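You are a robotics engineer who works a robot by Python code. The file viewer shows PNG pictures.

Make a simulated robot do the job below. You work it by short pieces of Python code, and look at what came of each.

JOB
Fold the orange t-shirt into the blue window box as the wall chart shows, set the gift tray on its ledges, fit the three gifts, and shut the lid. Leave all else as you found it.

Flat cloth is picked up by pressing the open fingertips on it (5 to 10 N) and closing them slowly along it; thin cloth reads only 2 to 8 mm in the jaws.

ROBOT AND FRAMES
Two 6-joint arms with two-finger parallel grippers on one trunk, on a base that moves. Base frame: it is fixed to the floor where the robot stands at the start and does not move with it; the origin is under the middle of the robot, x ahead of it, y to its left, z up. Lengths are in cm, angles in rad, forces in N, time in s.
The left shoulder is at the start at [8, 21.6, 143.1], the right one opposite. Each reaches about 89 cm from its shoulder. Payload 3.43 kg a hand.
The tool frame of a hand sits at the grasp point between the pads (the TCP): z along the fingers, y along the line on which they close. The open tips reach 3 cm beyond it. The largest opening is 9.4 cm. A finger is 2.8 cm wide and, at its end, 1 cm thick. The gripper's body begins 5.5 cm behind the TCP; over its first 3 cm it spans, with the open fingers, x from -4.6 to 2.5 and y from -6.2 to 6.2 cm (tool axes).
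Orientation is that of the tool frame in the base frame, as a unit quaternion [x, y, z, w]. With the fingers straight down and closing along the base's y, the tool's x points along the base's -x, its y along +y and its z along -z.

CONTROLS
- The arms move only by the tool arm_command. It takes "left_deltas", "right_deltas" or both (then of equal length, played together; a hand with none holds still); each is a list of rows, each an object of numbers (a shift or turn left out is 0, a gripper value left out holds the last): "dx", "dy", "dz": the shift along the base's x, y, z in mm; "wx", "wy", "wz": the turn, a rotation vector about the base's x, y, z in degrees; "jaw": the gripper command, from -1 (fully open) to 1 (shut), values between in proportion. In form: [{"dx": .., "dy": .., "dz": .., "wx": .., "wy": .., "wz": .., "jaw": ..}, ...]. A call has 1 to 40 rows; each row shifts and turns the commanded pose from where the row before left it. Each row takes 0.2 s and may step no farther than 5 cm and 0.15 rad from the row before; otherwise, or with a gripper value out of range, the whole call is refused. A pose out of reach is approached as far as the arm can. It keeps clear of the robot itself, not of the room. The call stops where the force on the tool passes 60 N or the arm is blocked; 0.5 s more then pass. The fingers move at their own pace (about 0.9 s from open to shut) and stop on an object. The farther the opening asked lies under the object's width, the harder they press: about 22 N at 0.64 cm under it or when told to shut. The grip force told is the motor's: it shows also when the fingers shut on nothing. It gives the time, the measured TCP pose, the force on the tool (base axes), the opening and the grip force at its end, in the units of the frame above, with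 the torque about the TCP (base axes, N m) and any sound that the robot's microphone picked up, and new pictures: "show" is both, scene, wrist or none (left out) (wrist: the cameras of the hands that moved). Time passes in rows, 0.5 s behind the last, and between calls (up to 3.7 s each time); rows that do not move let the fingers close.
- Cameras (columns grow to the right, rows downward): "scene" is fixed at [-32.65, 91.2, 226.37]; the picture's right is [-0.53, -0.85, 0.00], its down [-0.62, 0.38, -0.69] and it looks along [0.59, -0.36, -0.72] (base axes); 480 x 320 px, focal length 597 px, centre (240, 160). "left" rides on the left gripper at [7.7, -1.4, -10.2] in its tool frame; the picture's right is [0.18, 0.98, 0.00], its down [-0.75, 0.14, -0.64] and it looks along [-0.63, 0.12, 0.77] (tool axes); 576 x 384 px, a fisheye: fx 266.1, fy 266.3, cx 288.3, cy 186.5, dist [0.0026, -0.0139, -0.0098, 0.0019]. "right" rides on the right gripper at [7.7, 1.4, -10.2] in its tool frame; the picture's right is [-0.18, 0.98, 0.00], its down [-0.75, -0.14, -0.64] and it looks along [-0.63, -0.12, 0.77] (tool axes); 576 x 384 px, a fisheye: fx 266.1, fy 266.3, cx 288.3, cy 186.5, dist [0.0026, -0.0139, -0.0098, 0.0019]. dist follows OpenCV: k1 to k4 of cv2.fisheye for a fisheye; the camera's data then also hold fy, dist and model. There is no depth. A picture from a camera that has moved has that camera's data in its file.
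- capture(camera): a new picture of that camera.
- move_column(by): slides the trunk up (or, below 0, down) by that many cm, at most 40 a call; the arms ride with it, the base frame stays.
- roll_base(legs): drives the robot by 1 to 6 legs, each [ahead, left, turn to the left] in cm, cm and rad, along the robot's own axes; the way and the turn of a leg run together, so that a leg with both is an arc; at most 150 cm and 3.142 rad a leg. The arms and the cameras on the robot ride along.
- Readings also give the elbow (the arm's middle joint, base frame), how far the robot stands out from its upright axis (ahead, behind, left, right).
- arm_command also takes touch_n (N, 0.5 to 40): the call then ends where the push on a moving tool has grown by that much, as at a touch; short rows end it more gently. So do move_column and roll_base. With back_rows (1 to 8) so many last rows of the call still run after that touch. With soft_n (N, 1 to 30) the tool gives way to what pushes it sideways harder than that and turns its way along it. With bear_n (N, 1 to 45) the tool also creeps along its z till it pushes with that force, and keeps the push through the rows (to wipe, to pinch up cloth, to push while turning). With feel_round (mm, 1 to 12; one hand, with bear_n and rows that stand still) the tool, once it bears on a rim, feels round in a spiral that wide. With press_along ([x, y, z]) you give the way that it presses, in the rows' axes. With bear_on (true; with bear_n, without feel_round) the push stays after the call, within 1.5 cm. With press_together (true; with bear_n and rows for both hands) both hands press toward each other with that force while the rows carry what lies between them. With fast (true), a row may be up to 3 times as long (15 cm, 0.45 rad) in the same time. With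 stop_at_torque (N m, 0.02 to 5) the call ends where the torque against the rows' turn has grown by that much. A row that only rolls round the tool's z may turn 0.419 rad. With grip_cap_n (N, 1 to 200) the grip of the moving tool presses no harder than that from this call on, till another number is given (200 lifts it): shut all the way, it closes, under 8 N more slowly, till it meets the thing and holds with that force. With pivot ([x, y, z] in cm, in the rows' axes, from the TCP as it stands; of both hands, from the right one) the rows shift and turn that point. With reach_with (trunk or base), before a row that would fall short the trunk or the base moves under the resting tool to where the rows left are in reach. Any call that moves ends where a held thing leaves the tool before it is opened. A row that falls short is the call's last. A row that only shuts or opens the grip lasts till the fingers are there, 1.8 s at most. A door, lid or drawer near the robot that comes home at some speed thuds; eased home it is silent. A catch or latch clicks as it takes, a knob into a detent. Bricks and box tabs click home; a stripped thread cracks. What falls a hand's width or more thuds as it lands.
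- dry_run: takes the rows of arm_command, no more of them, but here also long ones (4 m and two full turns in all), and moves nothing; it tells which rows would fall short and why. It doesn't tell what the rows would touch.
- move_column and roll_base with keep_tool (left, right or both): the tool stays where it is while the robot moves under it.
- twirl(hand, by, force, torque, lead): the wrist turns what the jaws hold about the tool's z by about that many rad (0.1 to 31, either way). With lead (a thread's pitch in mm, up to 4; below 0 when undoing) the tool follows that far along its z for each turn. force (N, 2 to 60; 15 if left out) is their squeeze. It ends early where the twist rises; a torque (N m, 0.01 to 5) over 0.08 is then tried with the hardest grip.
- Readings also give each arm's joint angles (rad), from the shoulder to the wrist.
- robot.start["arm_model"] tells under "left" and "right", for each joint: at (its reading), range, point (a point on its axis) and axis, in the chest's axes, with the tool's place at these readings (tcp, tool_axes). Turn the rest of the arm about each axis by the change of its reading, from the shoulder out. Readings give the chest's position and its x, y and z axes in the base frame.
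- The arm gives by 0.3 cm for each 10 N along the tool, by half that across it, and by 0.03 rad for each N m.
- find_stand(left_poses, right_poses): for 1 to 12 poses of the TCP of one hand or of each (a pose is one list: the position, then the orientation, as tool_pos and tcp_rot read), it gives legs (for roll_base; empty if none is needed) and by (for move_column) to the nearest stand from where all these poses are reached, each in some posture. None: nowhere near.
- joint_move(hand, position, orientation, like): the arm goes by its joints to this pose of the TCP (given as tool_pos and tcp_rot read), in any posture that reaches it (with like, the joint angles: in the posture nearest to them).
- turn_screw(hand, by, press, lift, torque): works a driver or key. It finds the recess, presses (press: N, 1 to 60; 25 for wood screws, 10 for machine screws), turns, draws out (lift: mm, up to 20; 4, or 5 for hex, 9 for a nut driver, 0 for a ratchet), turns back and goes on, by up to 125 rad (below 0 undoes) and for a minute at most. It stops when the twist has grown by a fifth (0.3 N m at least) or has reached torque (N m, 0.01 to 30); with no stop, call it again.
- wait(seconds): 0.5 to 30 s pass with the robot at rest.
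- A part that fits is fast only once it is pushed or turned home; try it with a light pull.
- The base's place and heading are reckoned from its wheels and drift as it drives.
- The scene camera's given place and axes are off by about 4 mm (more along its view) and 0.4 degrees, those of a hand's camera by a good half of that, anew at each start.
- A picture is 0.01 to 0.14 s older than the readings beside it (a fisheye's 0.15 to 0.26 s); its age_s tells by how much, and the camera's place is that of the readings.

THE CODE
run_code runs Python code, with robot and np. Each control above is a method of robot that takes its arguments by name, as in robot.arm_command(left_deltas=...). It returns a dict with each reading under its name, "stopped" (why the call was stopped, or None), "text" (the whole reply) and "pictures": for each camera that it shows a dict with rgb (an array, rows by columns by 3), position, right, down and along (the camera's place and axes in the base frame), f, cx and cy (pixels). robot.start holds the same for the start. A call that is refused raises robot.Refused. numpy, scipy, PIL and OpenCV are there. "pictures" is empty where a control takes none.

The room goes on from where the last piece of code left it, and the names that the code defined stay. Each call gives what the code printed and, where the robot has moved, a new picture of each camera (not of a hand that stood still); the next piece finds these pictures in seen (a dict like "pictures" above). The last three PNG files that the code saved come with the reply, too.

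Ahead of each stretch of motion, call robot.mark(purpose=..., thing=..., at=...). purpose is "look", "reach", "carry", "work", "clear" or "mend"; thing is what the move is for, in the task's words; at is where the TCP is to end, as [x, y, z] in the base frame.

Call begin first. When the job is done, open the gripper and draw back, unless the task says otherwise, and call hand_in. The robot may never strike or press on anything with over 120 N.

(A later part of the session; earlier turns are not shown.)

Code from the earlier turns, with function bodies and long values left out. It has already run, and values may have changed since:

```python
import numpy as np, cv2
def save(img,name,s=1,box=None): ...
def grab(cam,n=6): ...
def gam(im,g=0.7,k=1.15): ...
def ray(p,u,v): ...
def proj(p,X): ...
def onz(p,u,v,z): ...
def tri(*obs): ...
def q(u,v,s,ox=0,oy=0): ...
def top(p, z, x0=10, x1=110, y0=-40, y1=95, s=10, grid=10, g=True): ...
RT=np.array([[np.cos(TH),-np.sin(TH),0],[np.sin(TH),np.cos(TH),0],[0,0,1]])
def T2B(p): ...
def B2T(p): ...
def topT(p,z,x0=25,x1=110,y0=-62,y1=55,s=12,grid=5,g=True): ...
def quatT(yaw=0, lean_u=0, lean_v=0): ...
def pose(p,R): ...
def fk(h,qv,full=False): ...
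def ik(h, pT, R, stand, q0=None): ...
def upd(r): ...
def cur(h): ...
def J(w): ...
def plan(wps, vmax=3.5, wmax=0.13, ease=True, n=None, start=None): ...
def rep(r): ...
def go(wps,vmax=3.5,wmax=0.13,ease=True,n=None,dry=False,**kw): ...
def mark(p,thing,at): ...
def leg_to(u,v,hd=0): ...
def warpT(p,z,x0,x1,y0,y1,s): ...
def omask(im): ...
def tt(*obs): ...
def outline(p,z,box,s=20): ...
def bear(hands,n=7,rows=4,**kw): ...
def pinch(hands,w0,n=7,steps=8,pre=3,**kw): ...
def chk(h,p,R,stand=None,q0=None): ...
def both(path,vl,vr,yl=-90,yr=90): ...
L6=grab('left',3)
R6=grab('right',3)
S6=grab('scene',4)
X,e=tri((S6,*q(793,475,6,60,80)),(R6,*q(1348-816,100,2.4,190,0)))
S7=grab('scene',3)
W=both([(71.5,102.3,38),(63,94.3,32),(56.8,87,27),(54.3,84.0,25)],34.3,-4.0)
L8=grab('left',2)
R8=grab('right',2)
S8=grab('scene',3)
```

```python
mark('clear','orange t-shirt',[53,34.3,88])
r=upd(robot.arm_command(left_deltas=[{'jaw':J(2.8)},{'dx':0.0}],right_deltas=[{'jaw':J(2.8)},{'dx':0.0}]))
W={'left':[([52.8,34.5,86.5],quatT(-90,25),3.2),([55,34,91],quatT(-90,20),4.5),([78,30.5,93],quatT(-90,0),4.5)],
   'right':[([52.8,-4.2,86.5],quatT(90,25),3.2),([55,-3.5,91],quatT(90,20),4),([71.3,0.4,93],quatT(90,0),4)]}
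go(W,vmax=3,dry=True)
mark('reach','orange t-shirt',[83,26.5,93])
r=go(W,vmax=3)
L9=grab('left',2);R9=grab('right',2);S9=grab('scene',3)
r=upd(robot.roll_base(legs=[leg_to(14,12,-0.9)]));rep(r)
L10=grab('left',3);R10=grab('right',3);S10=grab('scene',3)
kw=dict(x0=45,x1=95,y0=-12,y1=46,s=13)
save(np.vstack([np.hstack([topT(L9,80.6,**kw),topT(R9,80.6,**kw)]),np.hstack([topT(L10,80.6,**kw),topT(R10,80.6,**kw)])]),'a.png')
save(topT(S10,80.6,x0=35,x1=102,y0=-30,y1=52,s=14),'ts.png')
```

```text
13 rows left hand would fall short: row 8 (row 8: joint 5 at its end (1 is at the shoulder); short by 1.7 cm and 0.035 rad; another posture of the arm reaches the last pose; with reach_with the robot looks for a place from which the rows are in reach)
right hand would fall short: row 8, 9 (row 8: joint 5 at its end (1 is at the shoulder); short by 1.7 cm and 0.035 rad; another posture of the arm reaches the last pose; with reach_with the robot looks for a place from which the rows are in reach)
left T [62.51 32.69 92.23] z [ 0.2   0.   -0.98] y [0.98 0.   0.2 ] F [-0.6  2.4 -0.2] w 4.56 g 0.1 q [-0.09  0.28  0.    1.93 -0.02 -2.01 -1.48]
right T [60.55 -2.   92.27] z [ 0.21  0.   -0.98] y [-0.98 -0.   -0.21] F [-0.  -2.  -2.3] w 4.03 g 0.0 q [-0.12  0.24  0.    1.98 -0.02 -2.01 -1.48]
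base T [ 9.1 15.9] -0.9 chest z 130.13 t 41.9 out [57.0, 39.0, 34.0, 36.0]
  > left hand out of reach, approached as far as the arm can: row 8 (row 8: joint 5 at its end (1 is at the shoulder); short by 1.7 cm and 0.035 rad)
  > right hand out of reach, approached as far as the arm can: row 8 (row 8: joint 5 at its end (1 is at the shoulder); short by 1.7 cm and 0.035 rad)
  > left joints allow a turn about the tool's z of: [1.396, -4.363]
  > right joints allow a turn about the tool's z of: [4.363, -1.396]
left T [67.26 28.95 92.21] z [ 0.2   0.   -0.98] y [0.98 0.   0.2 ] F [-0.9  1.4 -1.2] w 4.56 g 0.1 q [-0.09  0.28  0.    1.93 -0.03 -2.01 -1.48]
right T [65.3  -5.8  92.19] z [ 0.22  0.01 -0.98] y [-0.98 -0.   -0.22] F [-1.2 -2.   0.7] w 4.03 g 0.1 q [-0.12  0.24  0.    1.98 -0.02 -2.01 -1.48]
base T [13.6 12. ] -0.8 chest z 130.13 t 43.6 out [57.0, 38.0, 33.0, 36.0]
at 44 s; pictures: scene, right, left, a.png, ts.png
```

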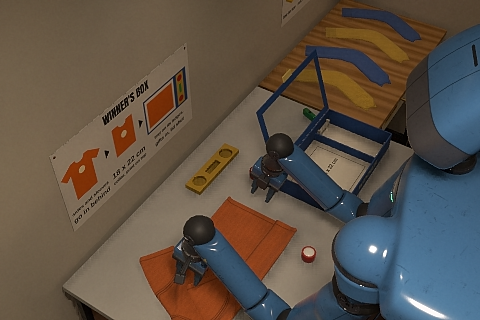

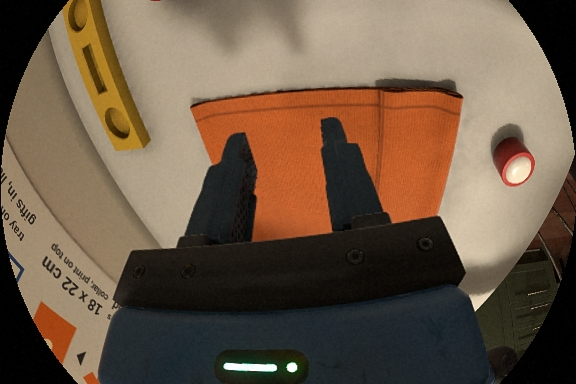

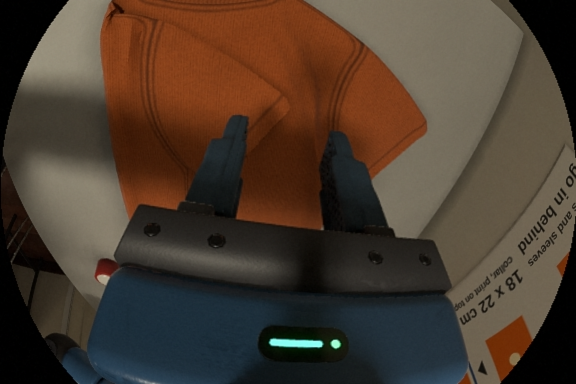

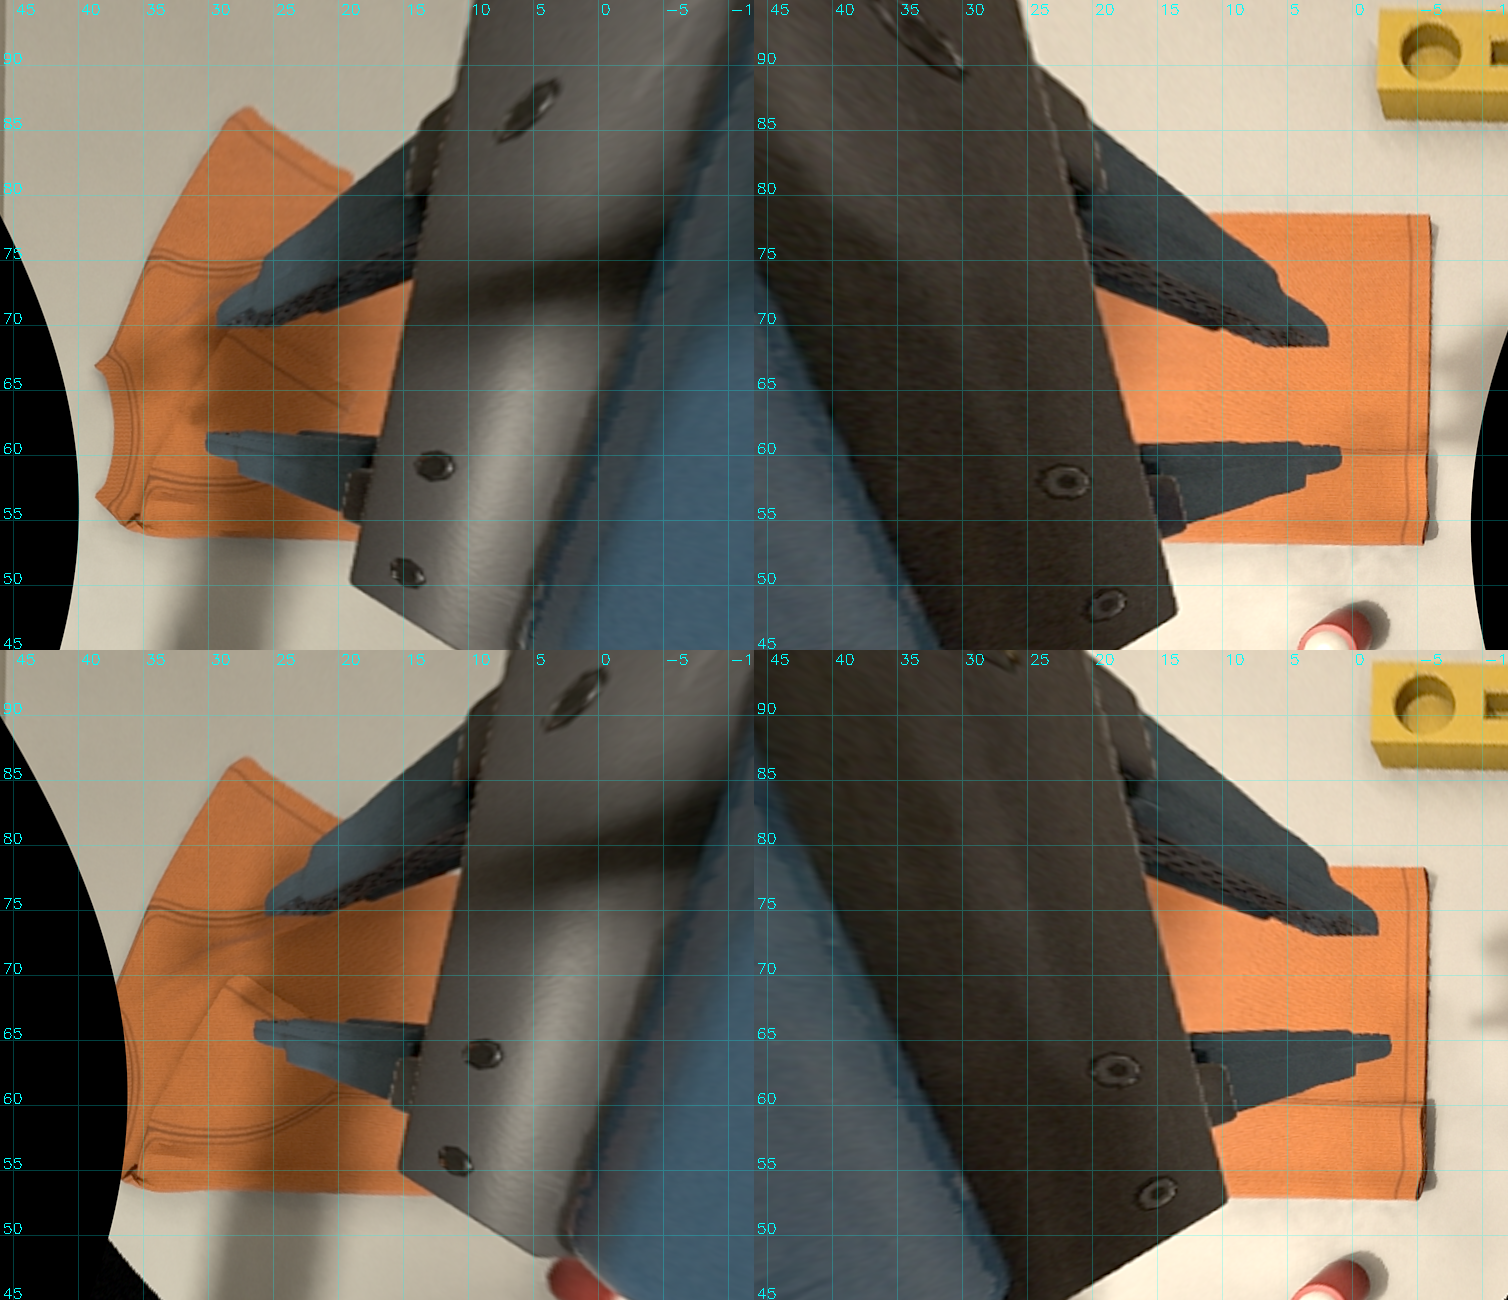

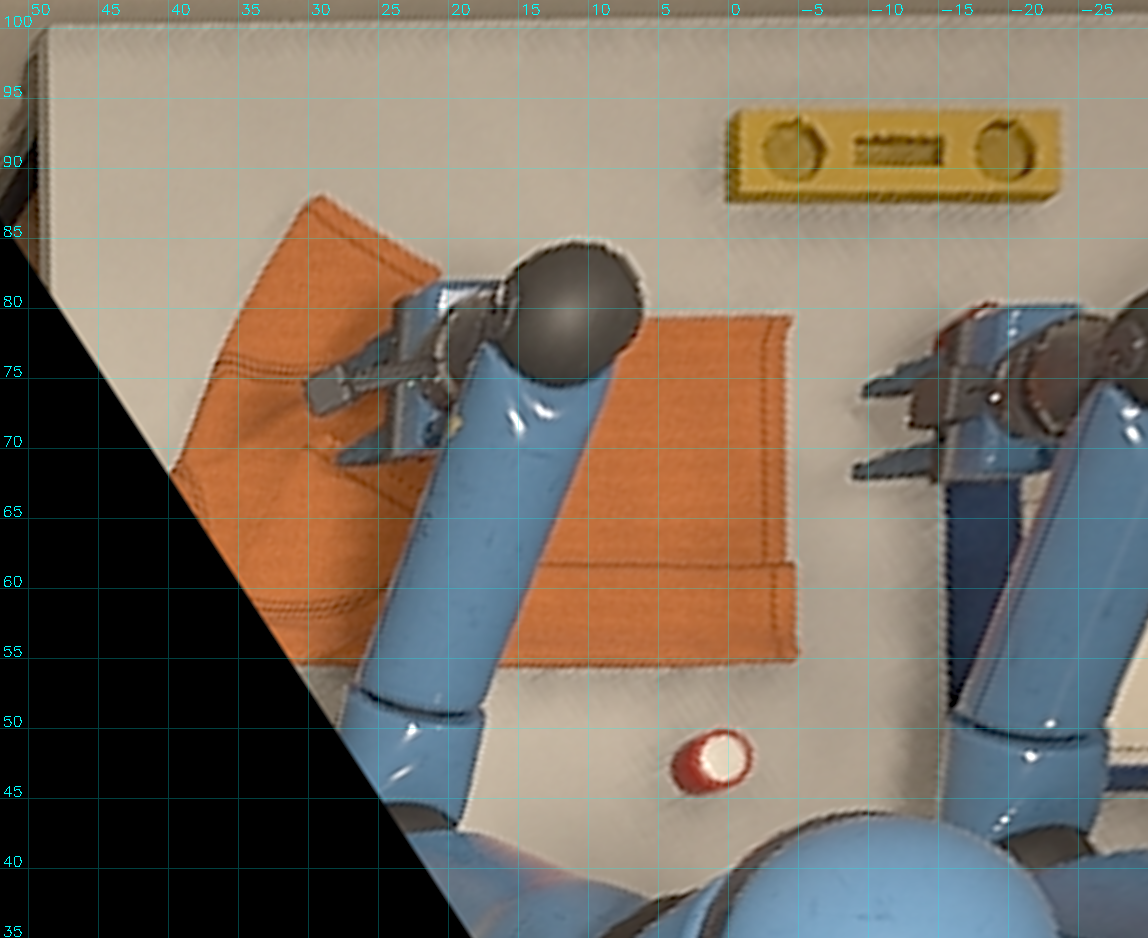

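```python
def go(wps,vmax=3.5,wmax=0.13,ease=True,n=None,dry=False,jaw=None,quiet=False,**kw):
    rows=plan(wps,vmax,wmax,ease,n)
    N=len(next(iter(rows.values())))
    if jaw is not None:
        for k in rows:
            for rw in rows[k]: rw['jaw']=jaw
    assert N<=40,N
    d=robot.dry_run(**rows)['text']
    if dry: print(N,'rows',d); return
    if 'every row is in reach' not in d: raise RuntimeError(d)
    r=upd(robot.arm_command(**rows,**kw))
    if not quiet: rep(r)
    return r
STAND=(13.6,12,-0.8,130.1)
W={'left':[([78,27.5,89.5],quatT(-90,3),4.2),([83.2,26.7,85.6],quatT(-90),4.2),([83.2,26.7,83.8],quatT(-90),4.2)],
   'right':[([72,-3.7,89.5],quatT(90,3),3.6),([75.7,-3.6,85.6],quatT(90),3.6),([75.7,-3.6,83.8],quatT(90),3.6)]}
chk('left',[83.2,26.7,83.2],quatT(-90))
go(W,vmax=2.5,dry=True)
```

```text
left [83.2 26.7 83.2] [-0.1   0.88  0.    0.61  0.   -1.49 -1.46] 0.0 elbow [ 52.  30. 110.] wrist [ 83.  27. 104.]
10 rows every row is in reach
at 44 s; pictures: scene
```

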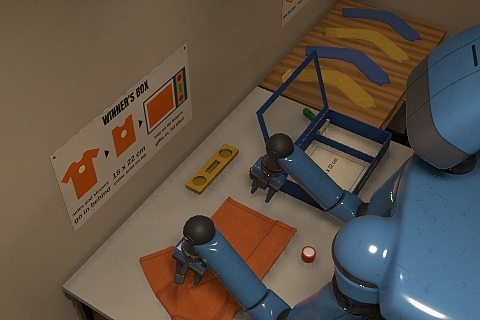

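```python
mark('reach','orange t-shirt',[83.2,26.7,83.3])
r=go(W,vmax=2.5)
def pinch2(w0s,n=7,steps=5,pre=4,post=3,**kw):
    rows={h+'_deltas':[{'dx':0.0}]*pre+[{'jaw':J(w)} for w in np.linspace(w0,1.3,steps)[1:]]+[{'jaw':1.0}]+[{'jaw':1.0}]*post for h,w0 in w0s.items()}
    r=upd(robot.arm_command(**rows,bear_n=n,**kw));rep(r);return r
mark('work','orange t-shirt',[83.2,26.7,83.2])
r=pinch2({'left':4.2,'right':3.6},post=1)
L11=grab('left',3);R11=grab('right',3);S11=grab('scene',3)
save(np.hstack([gam(L11['rgb']),gam(R11['rgb'])]),'a.png',1.4)
kw=dict(x0=45,x1=95,y0=-12,y1=46,s=13)
save(np.hstack([topT(L11,80.6,**kw),topT(R11,80.6,**kw)]),'b.png')
save(topT(S11,80.6,x0=35,x1=102,y0=-30,y1=52,s=14),'ts.png')
```

```text
left T [83.16 26.63 83.8 ] z [ 0.  0. -1.] y [1. 0. 0.] F [ 0.2  1.6 -0.3] w 4.26 g 0.0 q [-0.09  0.86  0.    0.68  0.   -1.53 -1.46]
right T [75.72 -3.59 83.8 ] z [ 0.  0. -1.] y [-1. -0. -0.] F [-1.2 -2.2 -0.5] w 3.72 g 0.1 q [-0.13  0.58  0.    1.19  0.   -1.76 -1.46]
base T [13.6 12.1] -0.8 chest z 130.13 t 46.6 out [74.0, 38.0, 33.0, 36.0]
  > left joints allow a turn about the tool's z of: [1.396, -4.363]
  > right joints allow a turn about the tool's z of: [4.363, -1.396]
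left T [83.21 26.58 83.23] z [ 0.01  0.01 -1.  ] y [1.   0.   0.01] F [-0.   2.1  6.9] w 0.42 g 6.6 q [-0.09  0.88  0.    0.61 -0.   -1.49 -1.46]
right T [75.64 -3.63 83.29] z [ 0.  0. -1.] y [-1. -0. -0.] F [-0.9 -3.1  7.9] w 0.38 g 21.8 q [-0.13  0.58  0.    1.17  0.   -1.74 -1.46]
base T [13.6 12.1] -0.8 chest z 130.14 t 55.2 out [74.0, 38.0, 33.0, 36.0]
  > left joints allow a turn about the tool's z of: [1.396, -4.363]
  > right joints allow a turn about the tool's z of: [4.363, -1.396]
at 55 s; pictures: scene, right, left, a.png, b.png, ts.png
```

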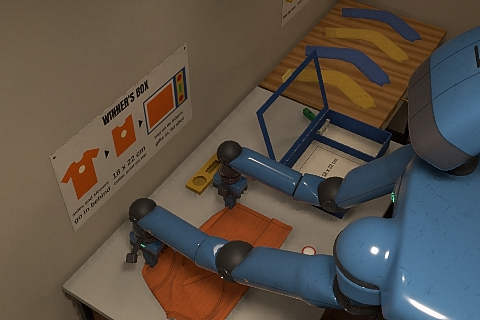

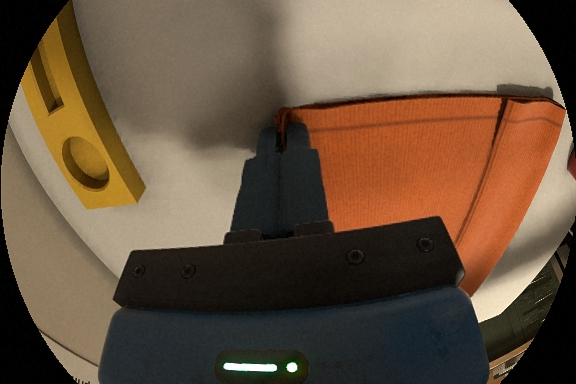

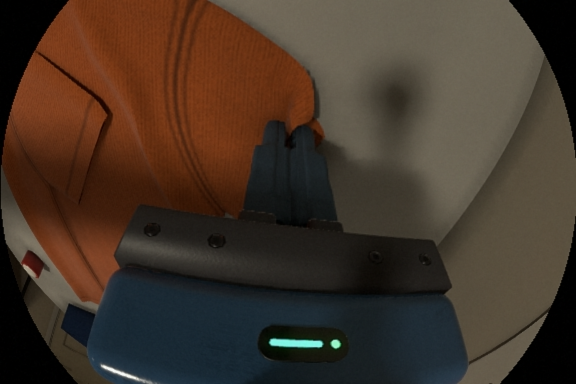

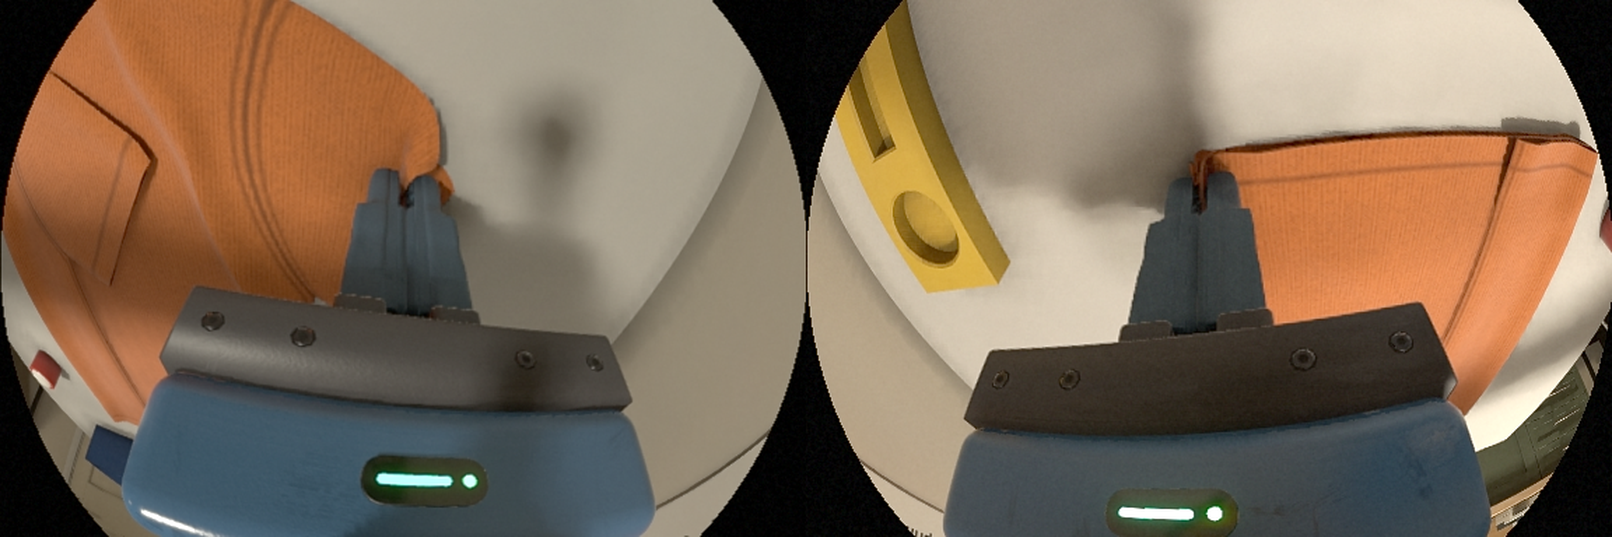

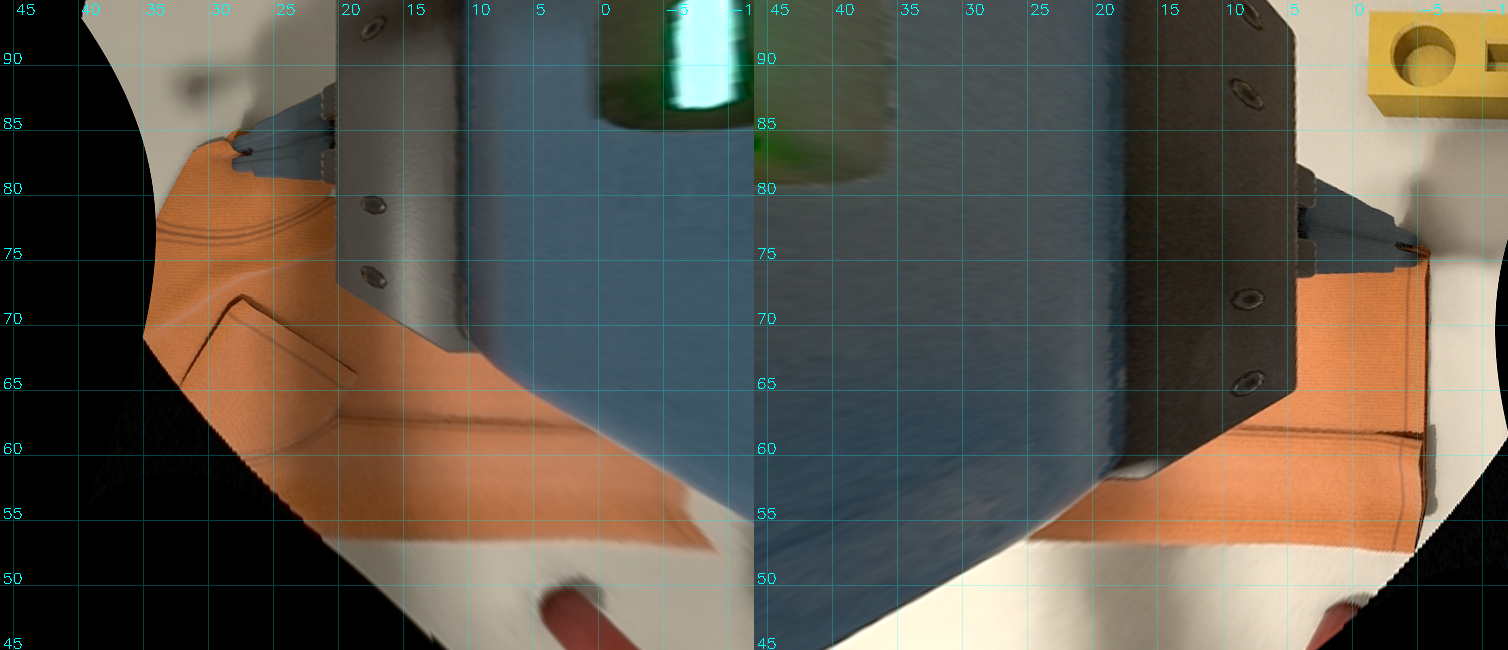

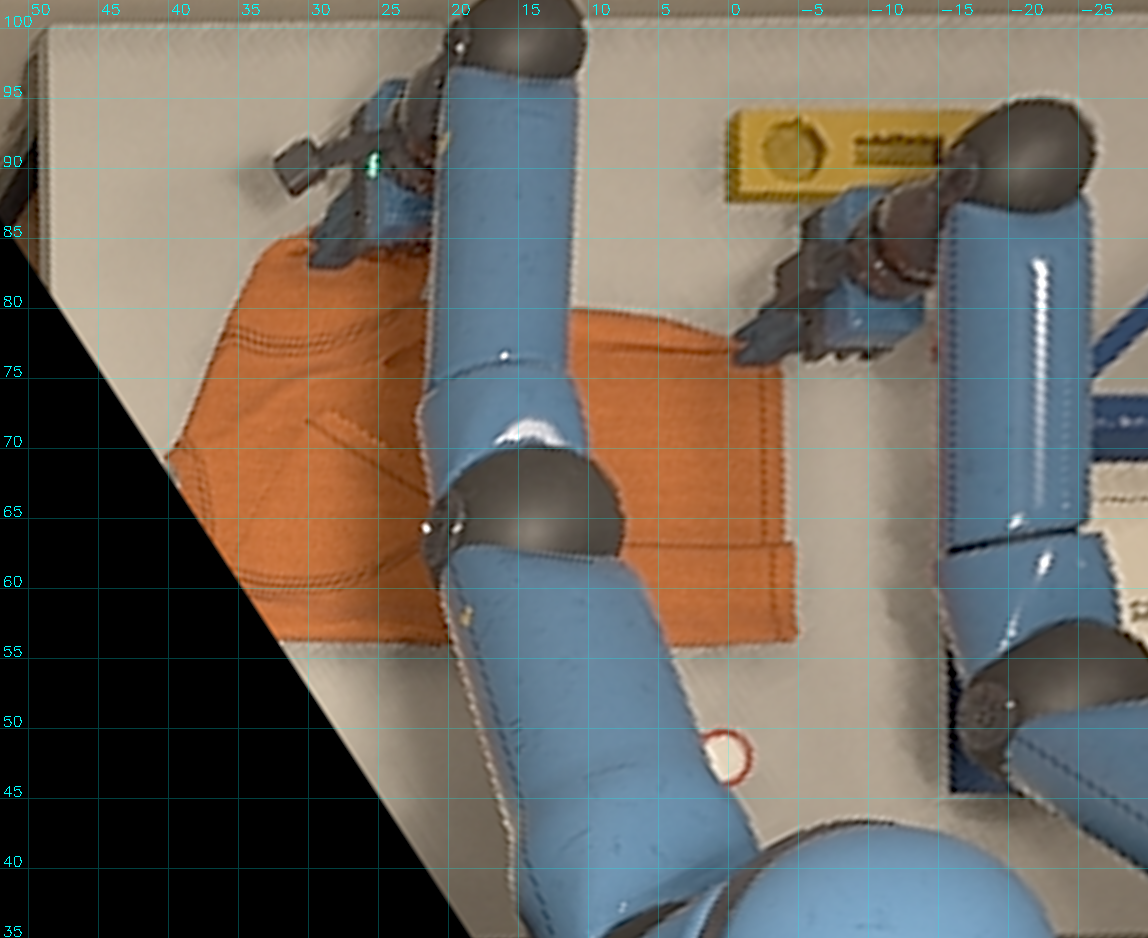

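```python
def tipwp(p,R,w=None):
    z=RT.T@R.as_matrix()[:,2]; return (np.array(p,float)-3*z,R,w)
ls=[4,10,17,23,28]
Lp=[(81.7,26.7,83.8),(77.7,27,87.6),(72.2,27.3,88.8),(66.6,27.7,86.5),(62.9,28,82.3)]
Rp=[(74.8,-3.6,82.3),(72.6,-3.5,84.3),(69.7,-3.3,84.9),(66.7,-3.1,83.9),(64.8,-3.0,82.0)]
W={'left':[tipwp(p,quatT(-90,l)) for p,l in zip(Lp,ls)],'right':[tipwp(p,quatT(90,l)) for p,l in zip(Rp,ls)]}
mark('work','orange t-shirt',W['left'][-1][0])
r=go(W,vmax=1.7,jaw=1.0)
L12=grab('left',2);R12=grab('right',2);S12=grab('scene',3)
save(np.hstack([gam(L12['rgb']),gam(R12['rgb'])]),'a.png',1.4)
save(topT(S12,80.8,x0=35,x1=102,y0=-30,y1=52,s=14),'ts.png')
```

```text
left T [61.47 28.05 84.46] z [ 0.47 -0.   -0.88] y [ 0.88 -0.    0.47] F [ 1.2  3.4 -0.8] w 0.42 g 6.7 q [-0.16 -0.11  0.    2.08 -0.08 -1.49 -1.41]
right T [63.39 -2.99 84.17] z [ 0.46  0.   -0.89] y [-0.89  0.   -0.46] F [ 0.6 -2.9 -0.7] w 0.38 g 22.3 q [-0.22 -0.04  0.    1.99 -0.09 -1.48 -1.38]
base T [13.6 12.1] -0.8 chest z 130.13 t 59.4 out [52.0, 38.0, 33.0, 36.0]
  > left joints allow a turn about the tool's z of: [1.571, -4.363]
  > right joints allow a turn about the tool's z of: [4.363, -1.571]
at 60 s; pictures: scene, right, left, a.png, ts.png
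```

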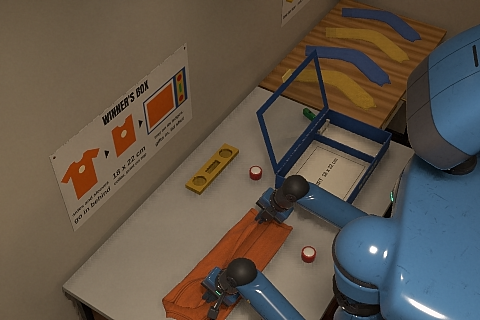

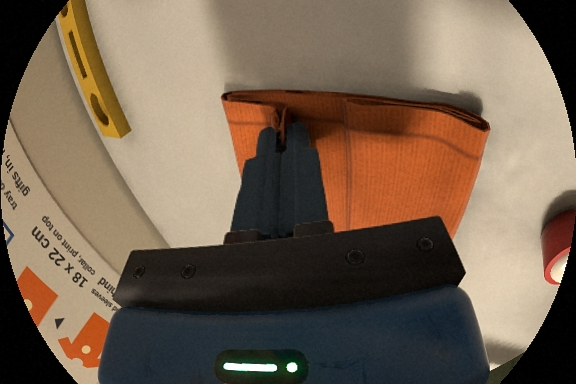

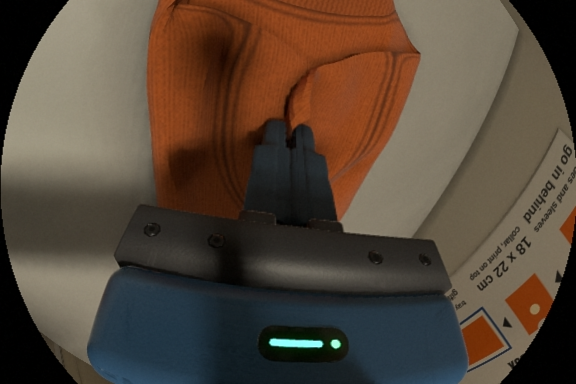

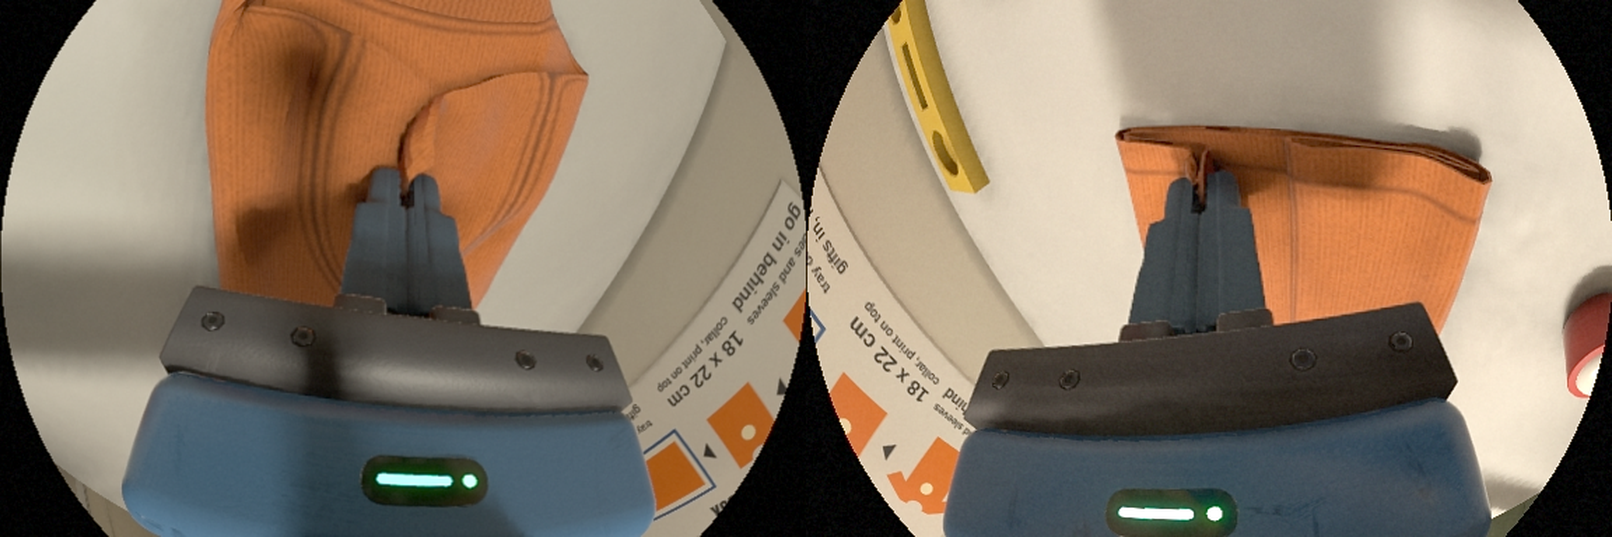

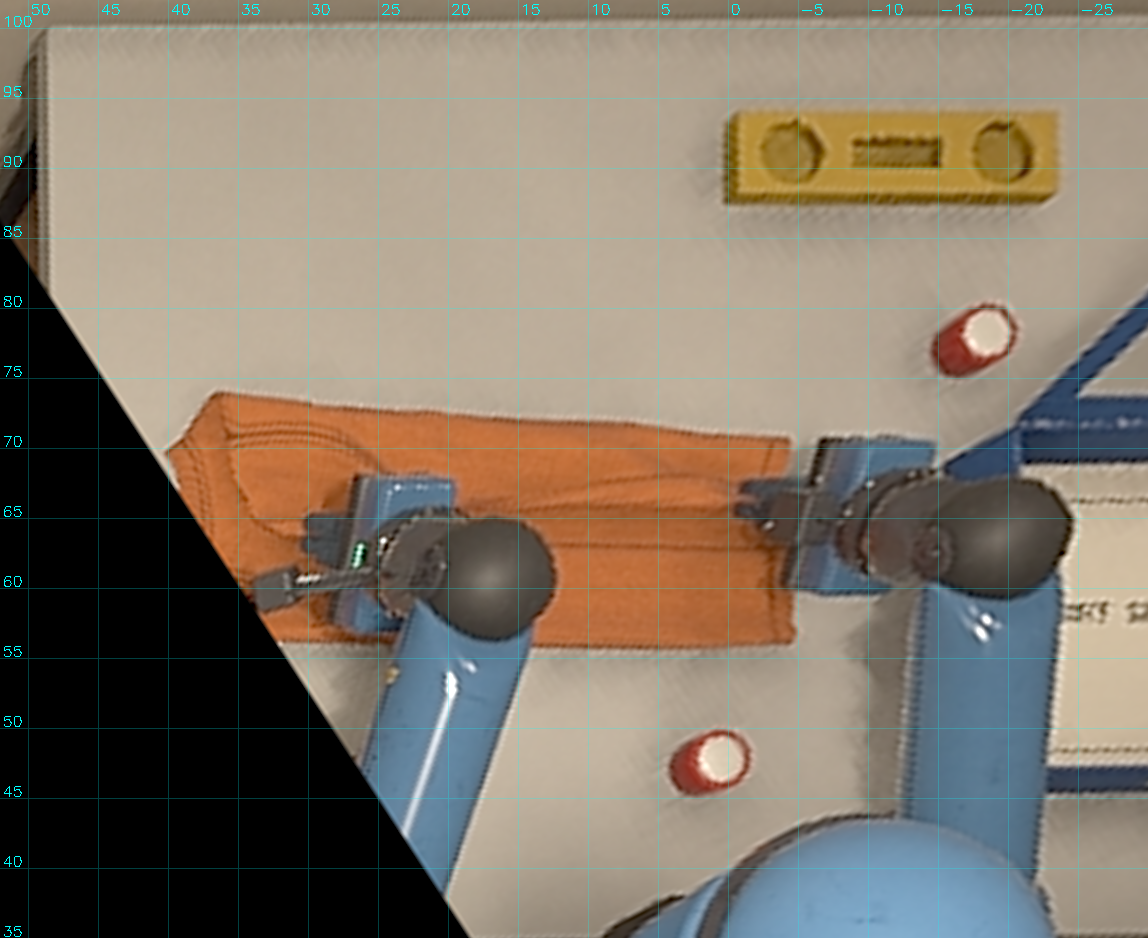

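```python
pl,Rl=cur('left');pr,Rr=cur('right')
r=go({'left':[(pl+[1.3,0,0],Rl)],'right':[(pr+[0.4,0,0],Rr)]},n=2,jaw=1.0,quiet=True)
mark('clear','orange t-shirt',[57,28,88])
r=upd(robot.arm_command(left_deltas=[{'jaw':J(2.6)},{'dx':0.0}],right_deltas=[{'jaw':J(2.6)},{'dx':0.0}]))
pl,Rl=cur('left');pr,Rr=cur('right')
W={'left':[(pl+[-1.5,0,0.8],Rl,2.6),(pl+[-4,0,1.6],Rl,2.6),(pl+[-5,0,4.5],Rl,3.5)],'right':[(pr+[-1.5,0,0.8],Rr,2.6),(pr+[-4,0,1.6],Rr,2.6),(pr+[-5,0,4.5],Rr,3.5)]}
r=go(W,vmax=1.7)
r=upd(robot.move_column(by=12));rep(r)
L13=grab('left',3);R13=grab('right',3);S13=grab('scene',3)
kw=dict(x0=45,x1=85,y0=-12,y1=46,s=13)
save(np.hstack([topT(L13,81,**kw),topT(R13,81,**kw)]),'b.png')
save(topT(S13,80.8,x0=35,x1=102,y0=-30,y1=52,s=14),'ts.png')
```

```text
left T [57.75 28.06 88.94] z [ 0.47 -0.   -0.88] y [0.88 0.   0.47] F [-0.   2.1 -2.2] w 3.38 g 0.0 q [-0.18 -0.17  0.    2.28 -0.09 -1.64 -1.4 ]
right T [58.8  -3.02 88.66] z [ 0.47  0.   -0.88] y [-0.88  0.   -0.47] F [-0.5  0.2 -1.4] w 3.53 g 0.1 q [-0.25 -0.11  0.    2.22 -0.11 -1.63 -1.37]
base T [13.6 12.1] -0.8 chest z 130.13 t 63.4 out [49.0, 38.0, 33.0, 36.0]
  > left joints allow a turn about the tool's z of: [1.571, -4.363]
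  > right joints allow a turn about the tool's z of: [4.363, -1.571]
left T [ 57.68  28.04 100.92] z [ 0.47 -0.   -0.88] y [0.88 0.   0.47] F [-0.4  2.7 -1.7] w 3.38 g 0.1 q [-0.18 -0.17  0.    2.29 -0.09 -1.64 -1.4 ]
right T [ 58.81  -3.06 100.64] z [ 0.47  0.   -0.88] y [-0.88  0.   -0.47] F [-1.9 -1.  -1.4] w 3.53 g 0.1 q [-0.25 -0.11  0.    2.22 -0.1  -1.64 -1.37]
base T [13.6 12.1] -0.8 chest z 142.07 t 65.5 out [49.0, 38.0, 33.0, 36.0]
at 65 s; pictures: scene, right, left, b.png, ts.png
```

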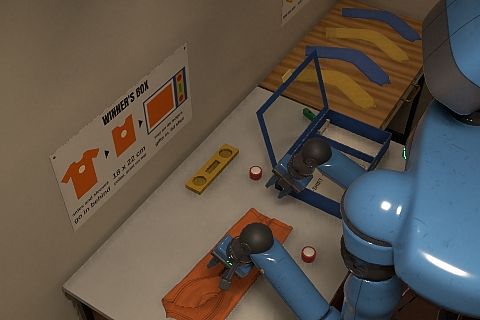

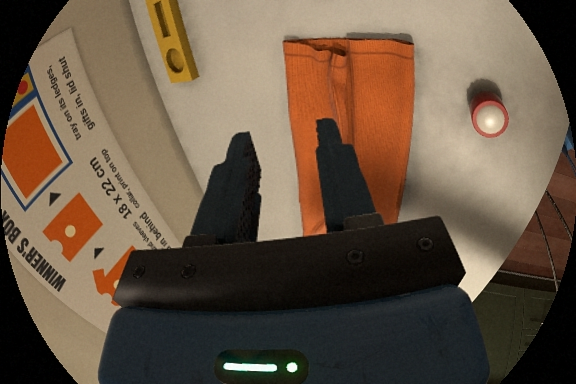

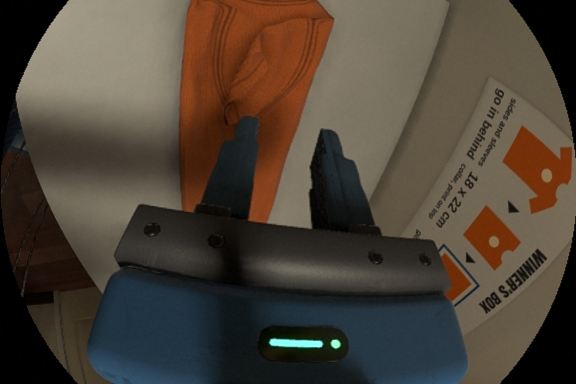

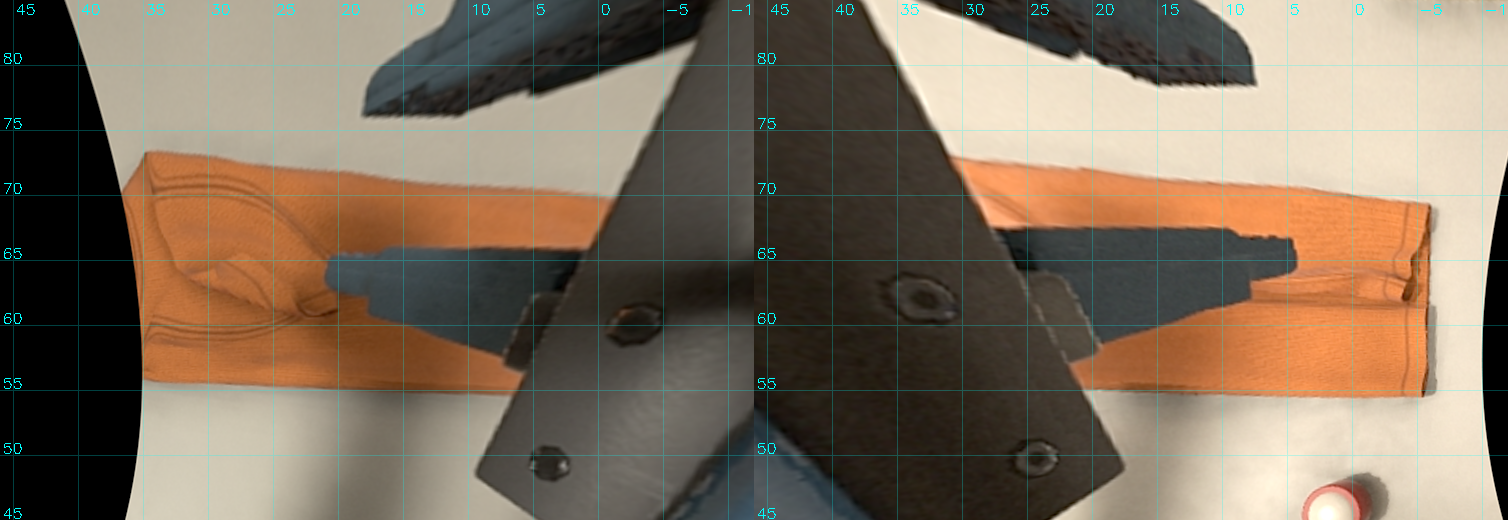

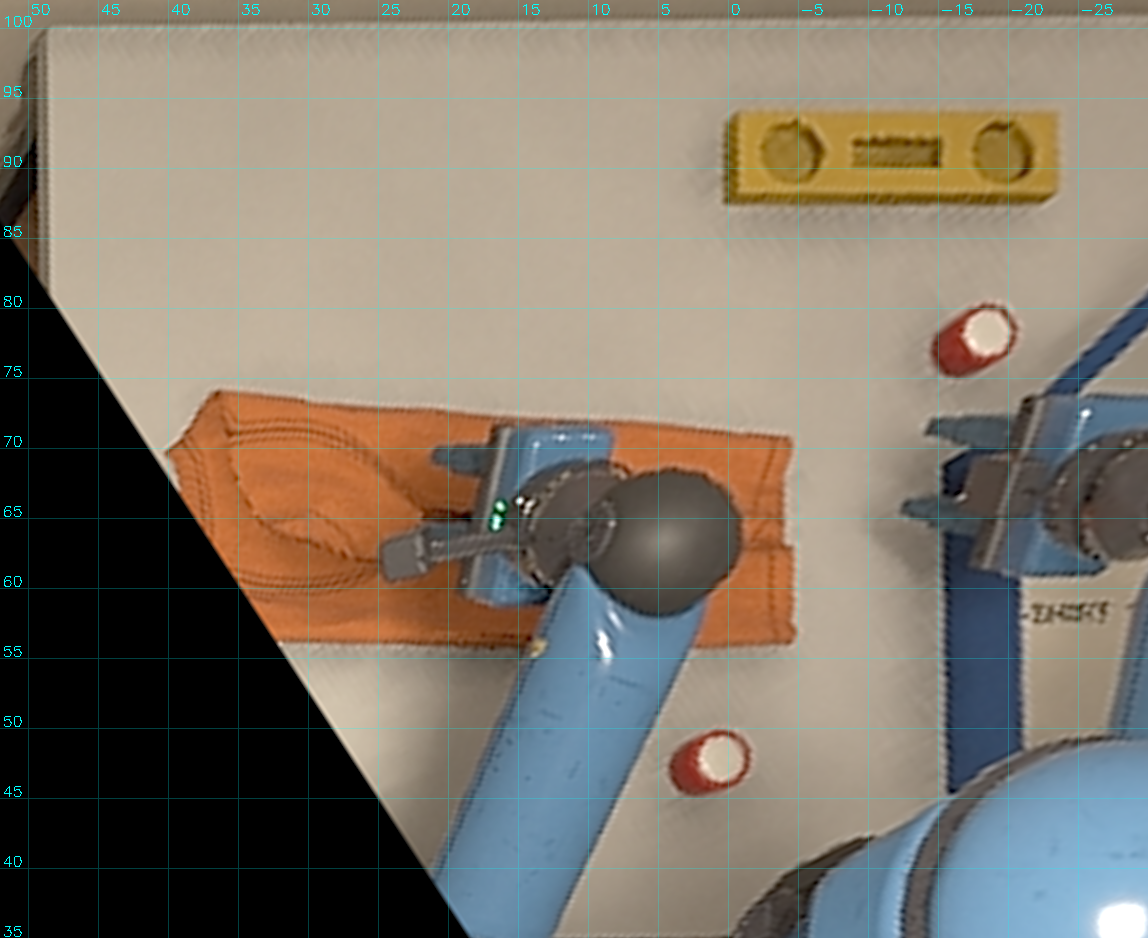

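```python
save(np.hstack([gam(L13['rgb'][0:170,160:350]),gam(R13['rgb'][10:180,260:440])]),'a.png',4.2)
save(topT(R13,81,x0=50,x1=75,y0=-10,y1=12,s=40,grid=2),'b.png')
```

```text
at 65 s; pictures: a.png, b.png
```

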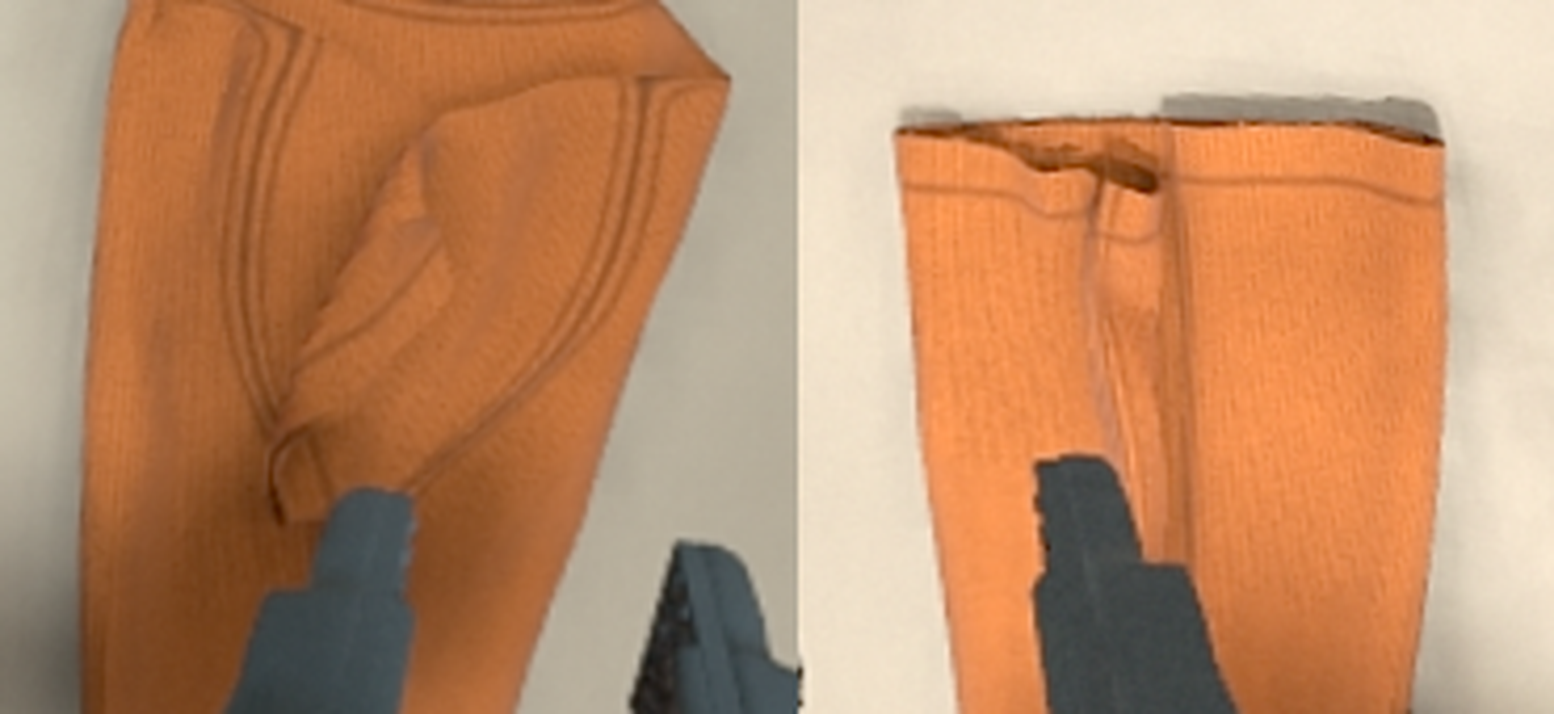

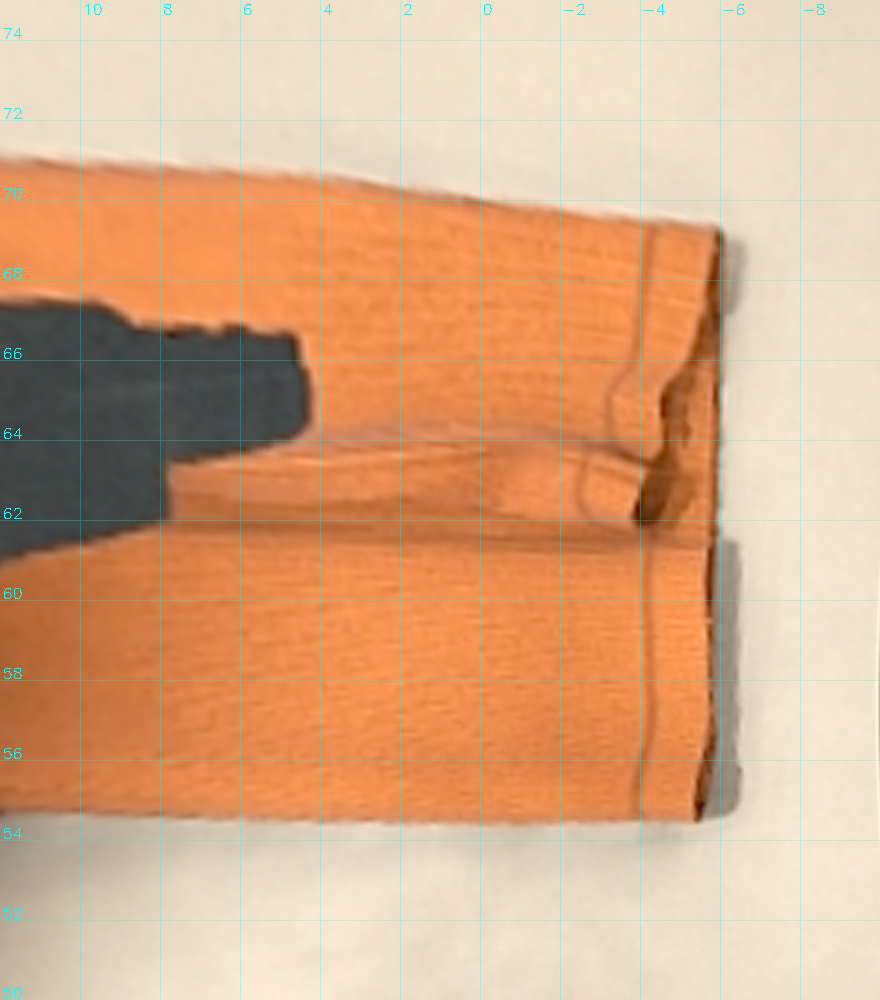

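```python
STAND=(13.6,12.1,-0.8,142.1)
for p,lv in (((61.8,-2.8,83.3),0),((62,8,96),-10),((62.5,16,100),-15),((63,25,97),-22),((63,33,85),-28)):
    chk('left',p,quatT(0,0,lv))
W={'left':[([60,12,98],quatT(-45,12),4),([61.8,-2.8,89],quatT(0),4)],
   'right':[([56,-20,100],quatT(45,18),5),([54,-32,99],quatT(0,8),6)]}
mark('reach','orange t-shirt',[61.8,-2.8,83.8])
r=go(W,vmax=3.5)
L14=grab('left',3);R14=grab('right',3);S14=grab('scene',3)
save(topT(L14,81,x0=50,x1=75,y0=-10,y1=22,s=35,grid=2),'b.png')
save(topT(S14,80.8,x0=35,x1=102,y0=-30,y1=52,s=14),'ts.png')
save(topT(R14,80.3,x0=38,x1=80,y0=-60,y1=-10,s=25,grid=2),'c.png')
```

```text
left [61.8 -2.8 83.3] [-0.72  0.61  0.    0.73  0.   -1.34  0.74] 0.0 elbow [ 40.  17. 115.] wrist [ 62.  -3. 104.]
left [62  8 96] [-0.49  0.31  0.    1.61  0.16 -1.83  0.55] 0.0 elbow [ 35.  27. 109.] wrist [ 62.  12. 116.]
left [ 62.5  16.  100. ] [-0.28  0.25  0.    1.81  0.27 -1.97  0.41] 0.0 elbow [ 34.  30. 108.] wrist [ 62.  21. 120.]
left [63 25 97] [-0.01  0.19  0.    1.78  0.41 -1.93  0.17] 0.0 elbow [ 32.  33. 107.] wrist [ 63.  33. 116.]
left [63 33 85] [ 0.23  0.19  0.    1.37  0.48 -1.66 -0.2 ] 0.0 elbow [ 32.  36. 107.] wrist [ 63.  43. 103.]
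left T [61.89 -2.78 89.06] z [ 0. -0. -1.] y [ 0.  1. -0.] F [-0.2  1.5 -0.6] w 3.99 g 0.2 q [-0.72  0.54  0.    1.04  0.   -1.58  0.73]
right T [ 53.96 -31.94  99.05] z [ 0.14  0.   -0.99] y [-0.  1.  0.] F [-0.1 -0.9  0. ] w 5.81 g 0.1 q [ 0.62  0.12  0.    1.98  0.09 -1.99 -0.6 ]
base T [13.6 12.1] -0.8 chest z 142.07 t 69.0 out [54.0, 38.0, 33.0, 48.0]
  > left joints allow a turn about the tool's z of: [3.665, -2.269]
  > right joints allow a turn about the tool's z of: [3.491, -2.269]
at 69 s; pictures: scene, right, left, b.png, ts.png, c.png
```

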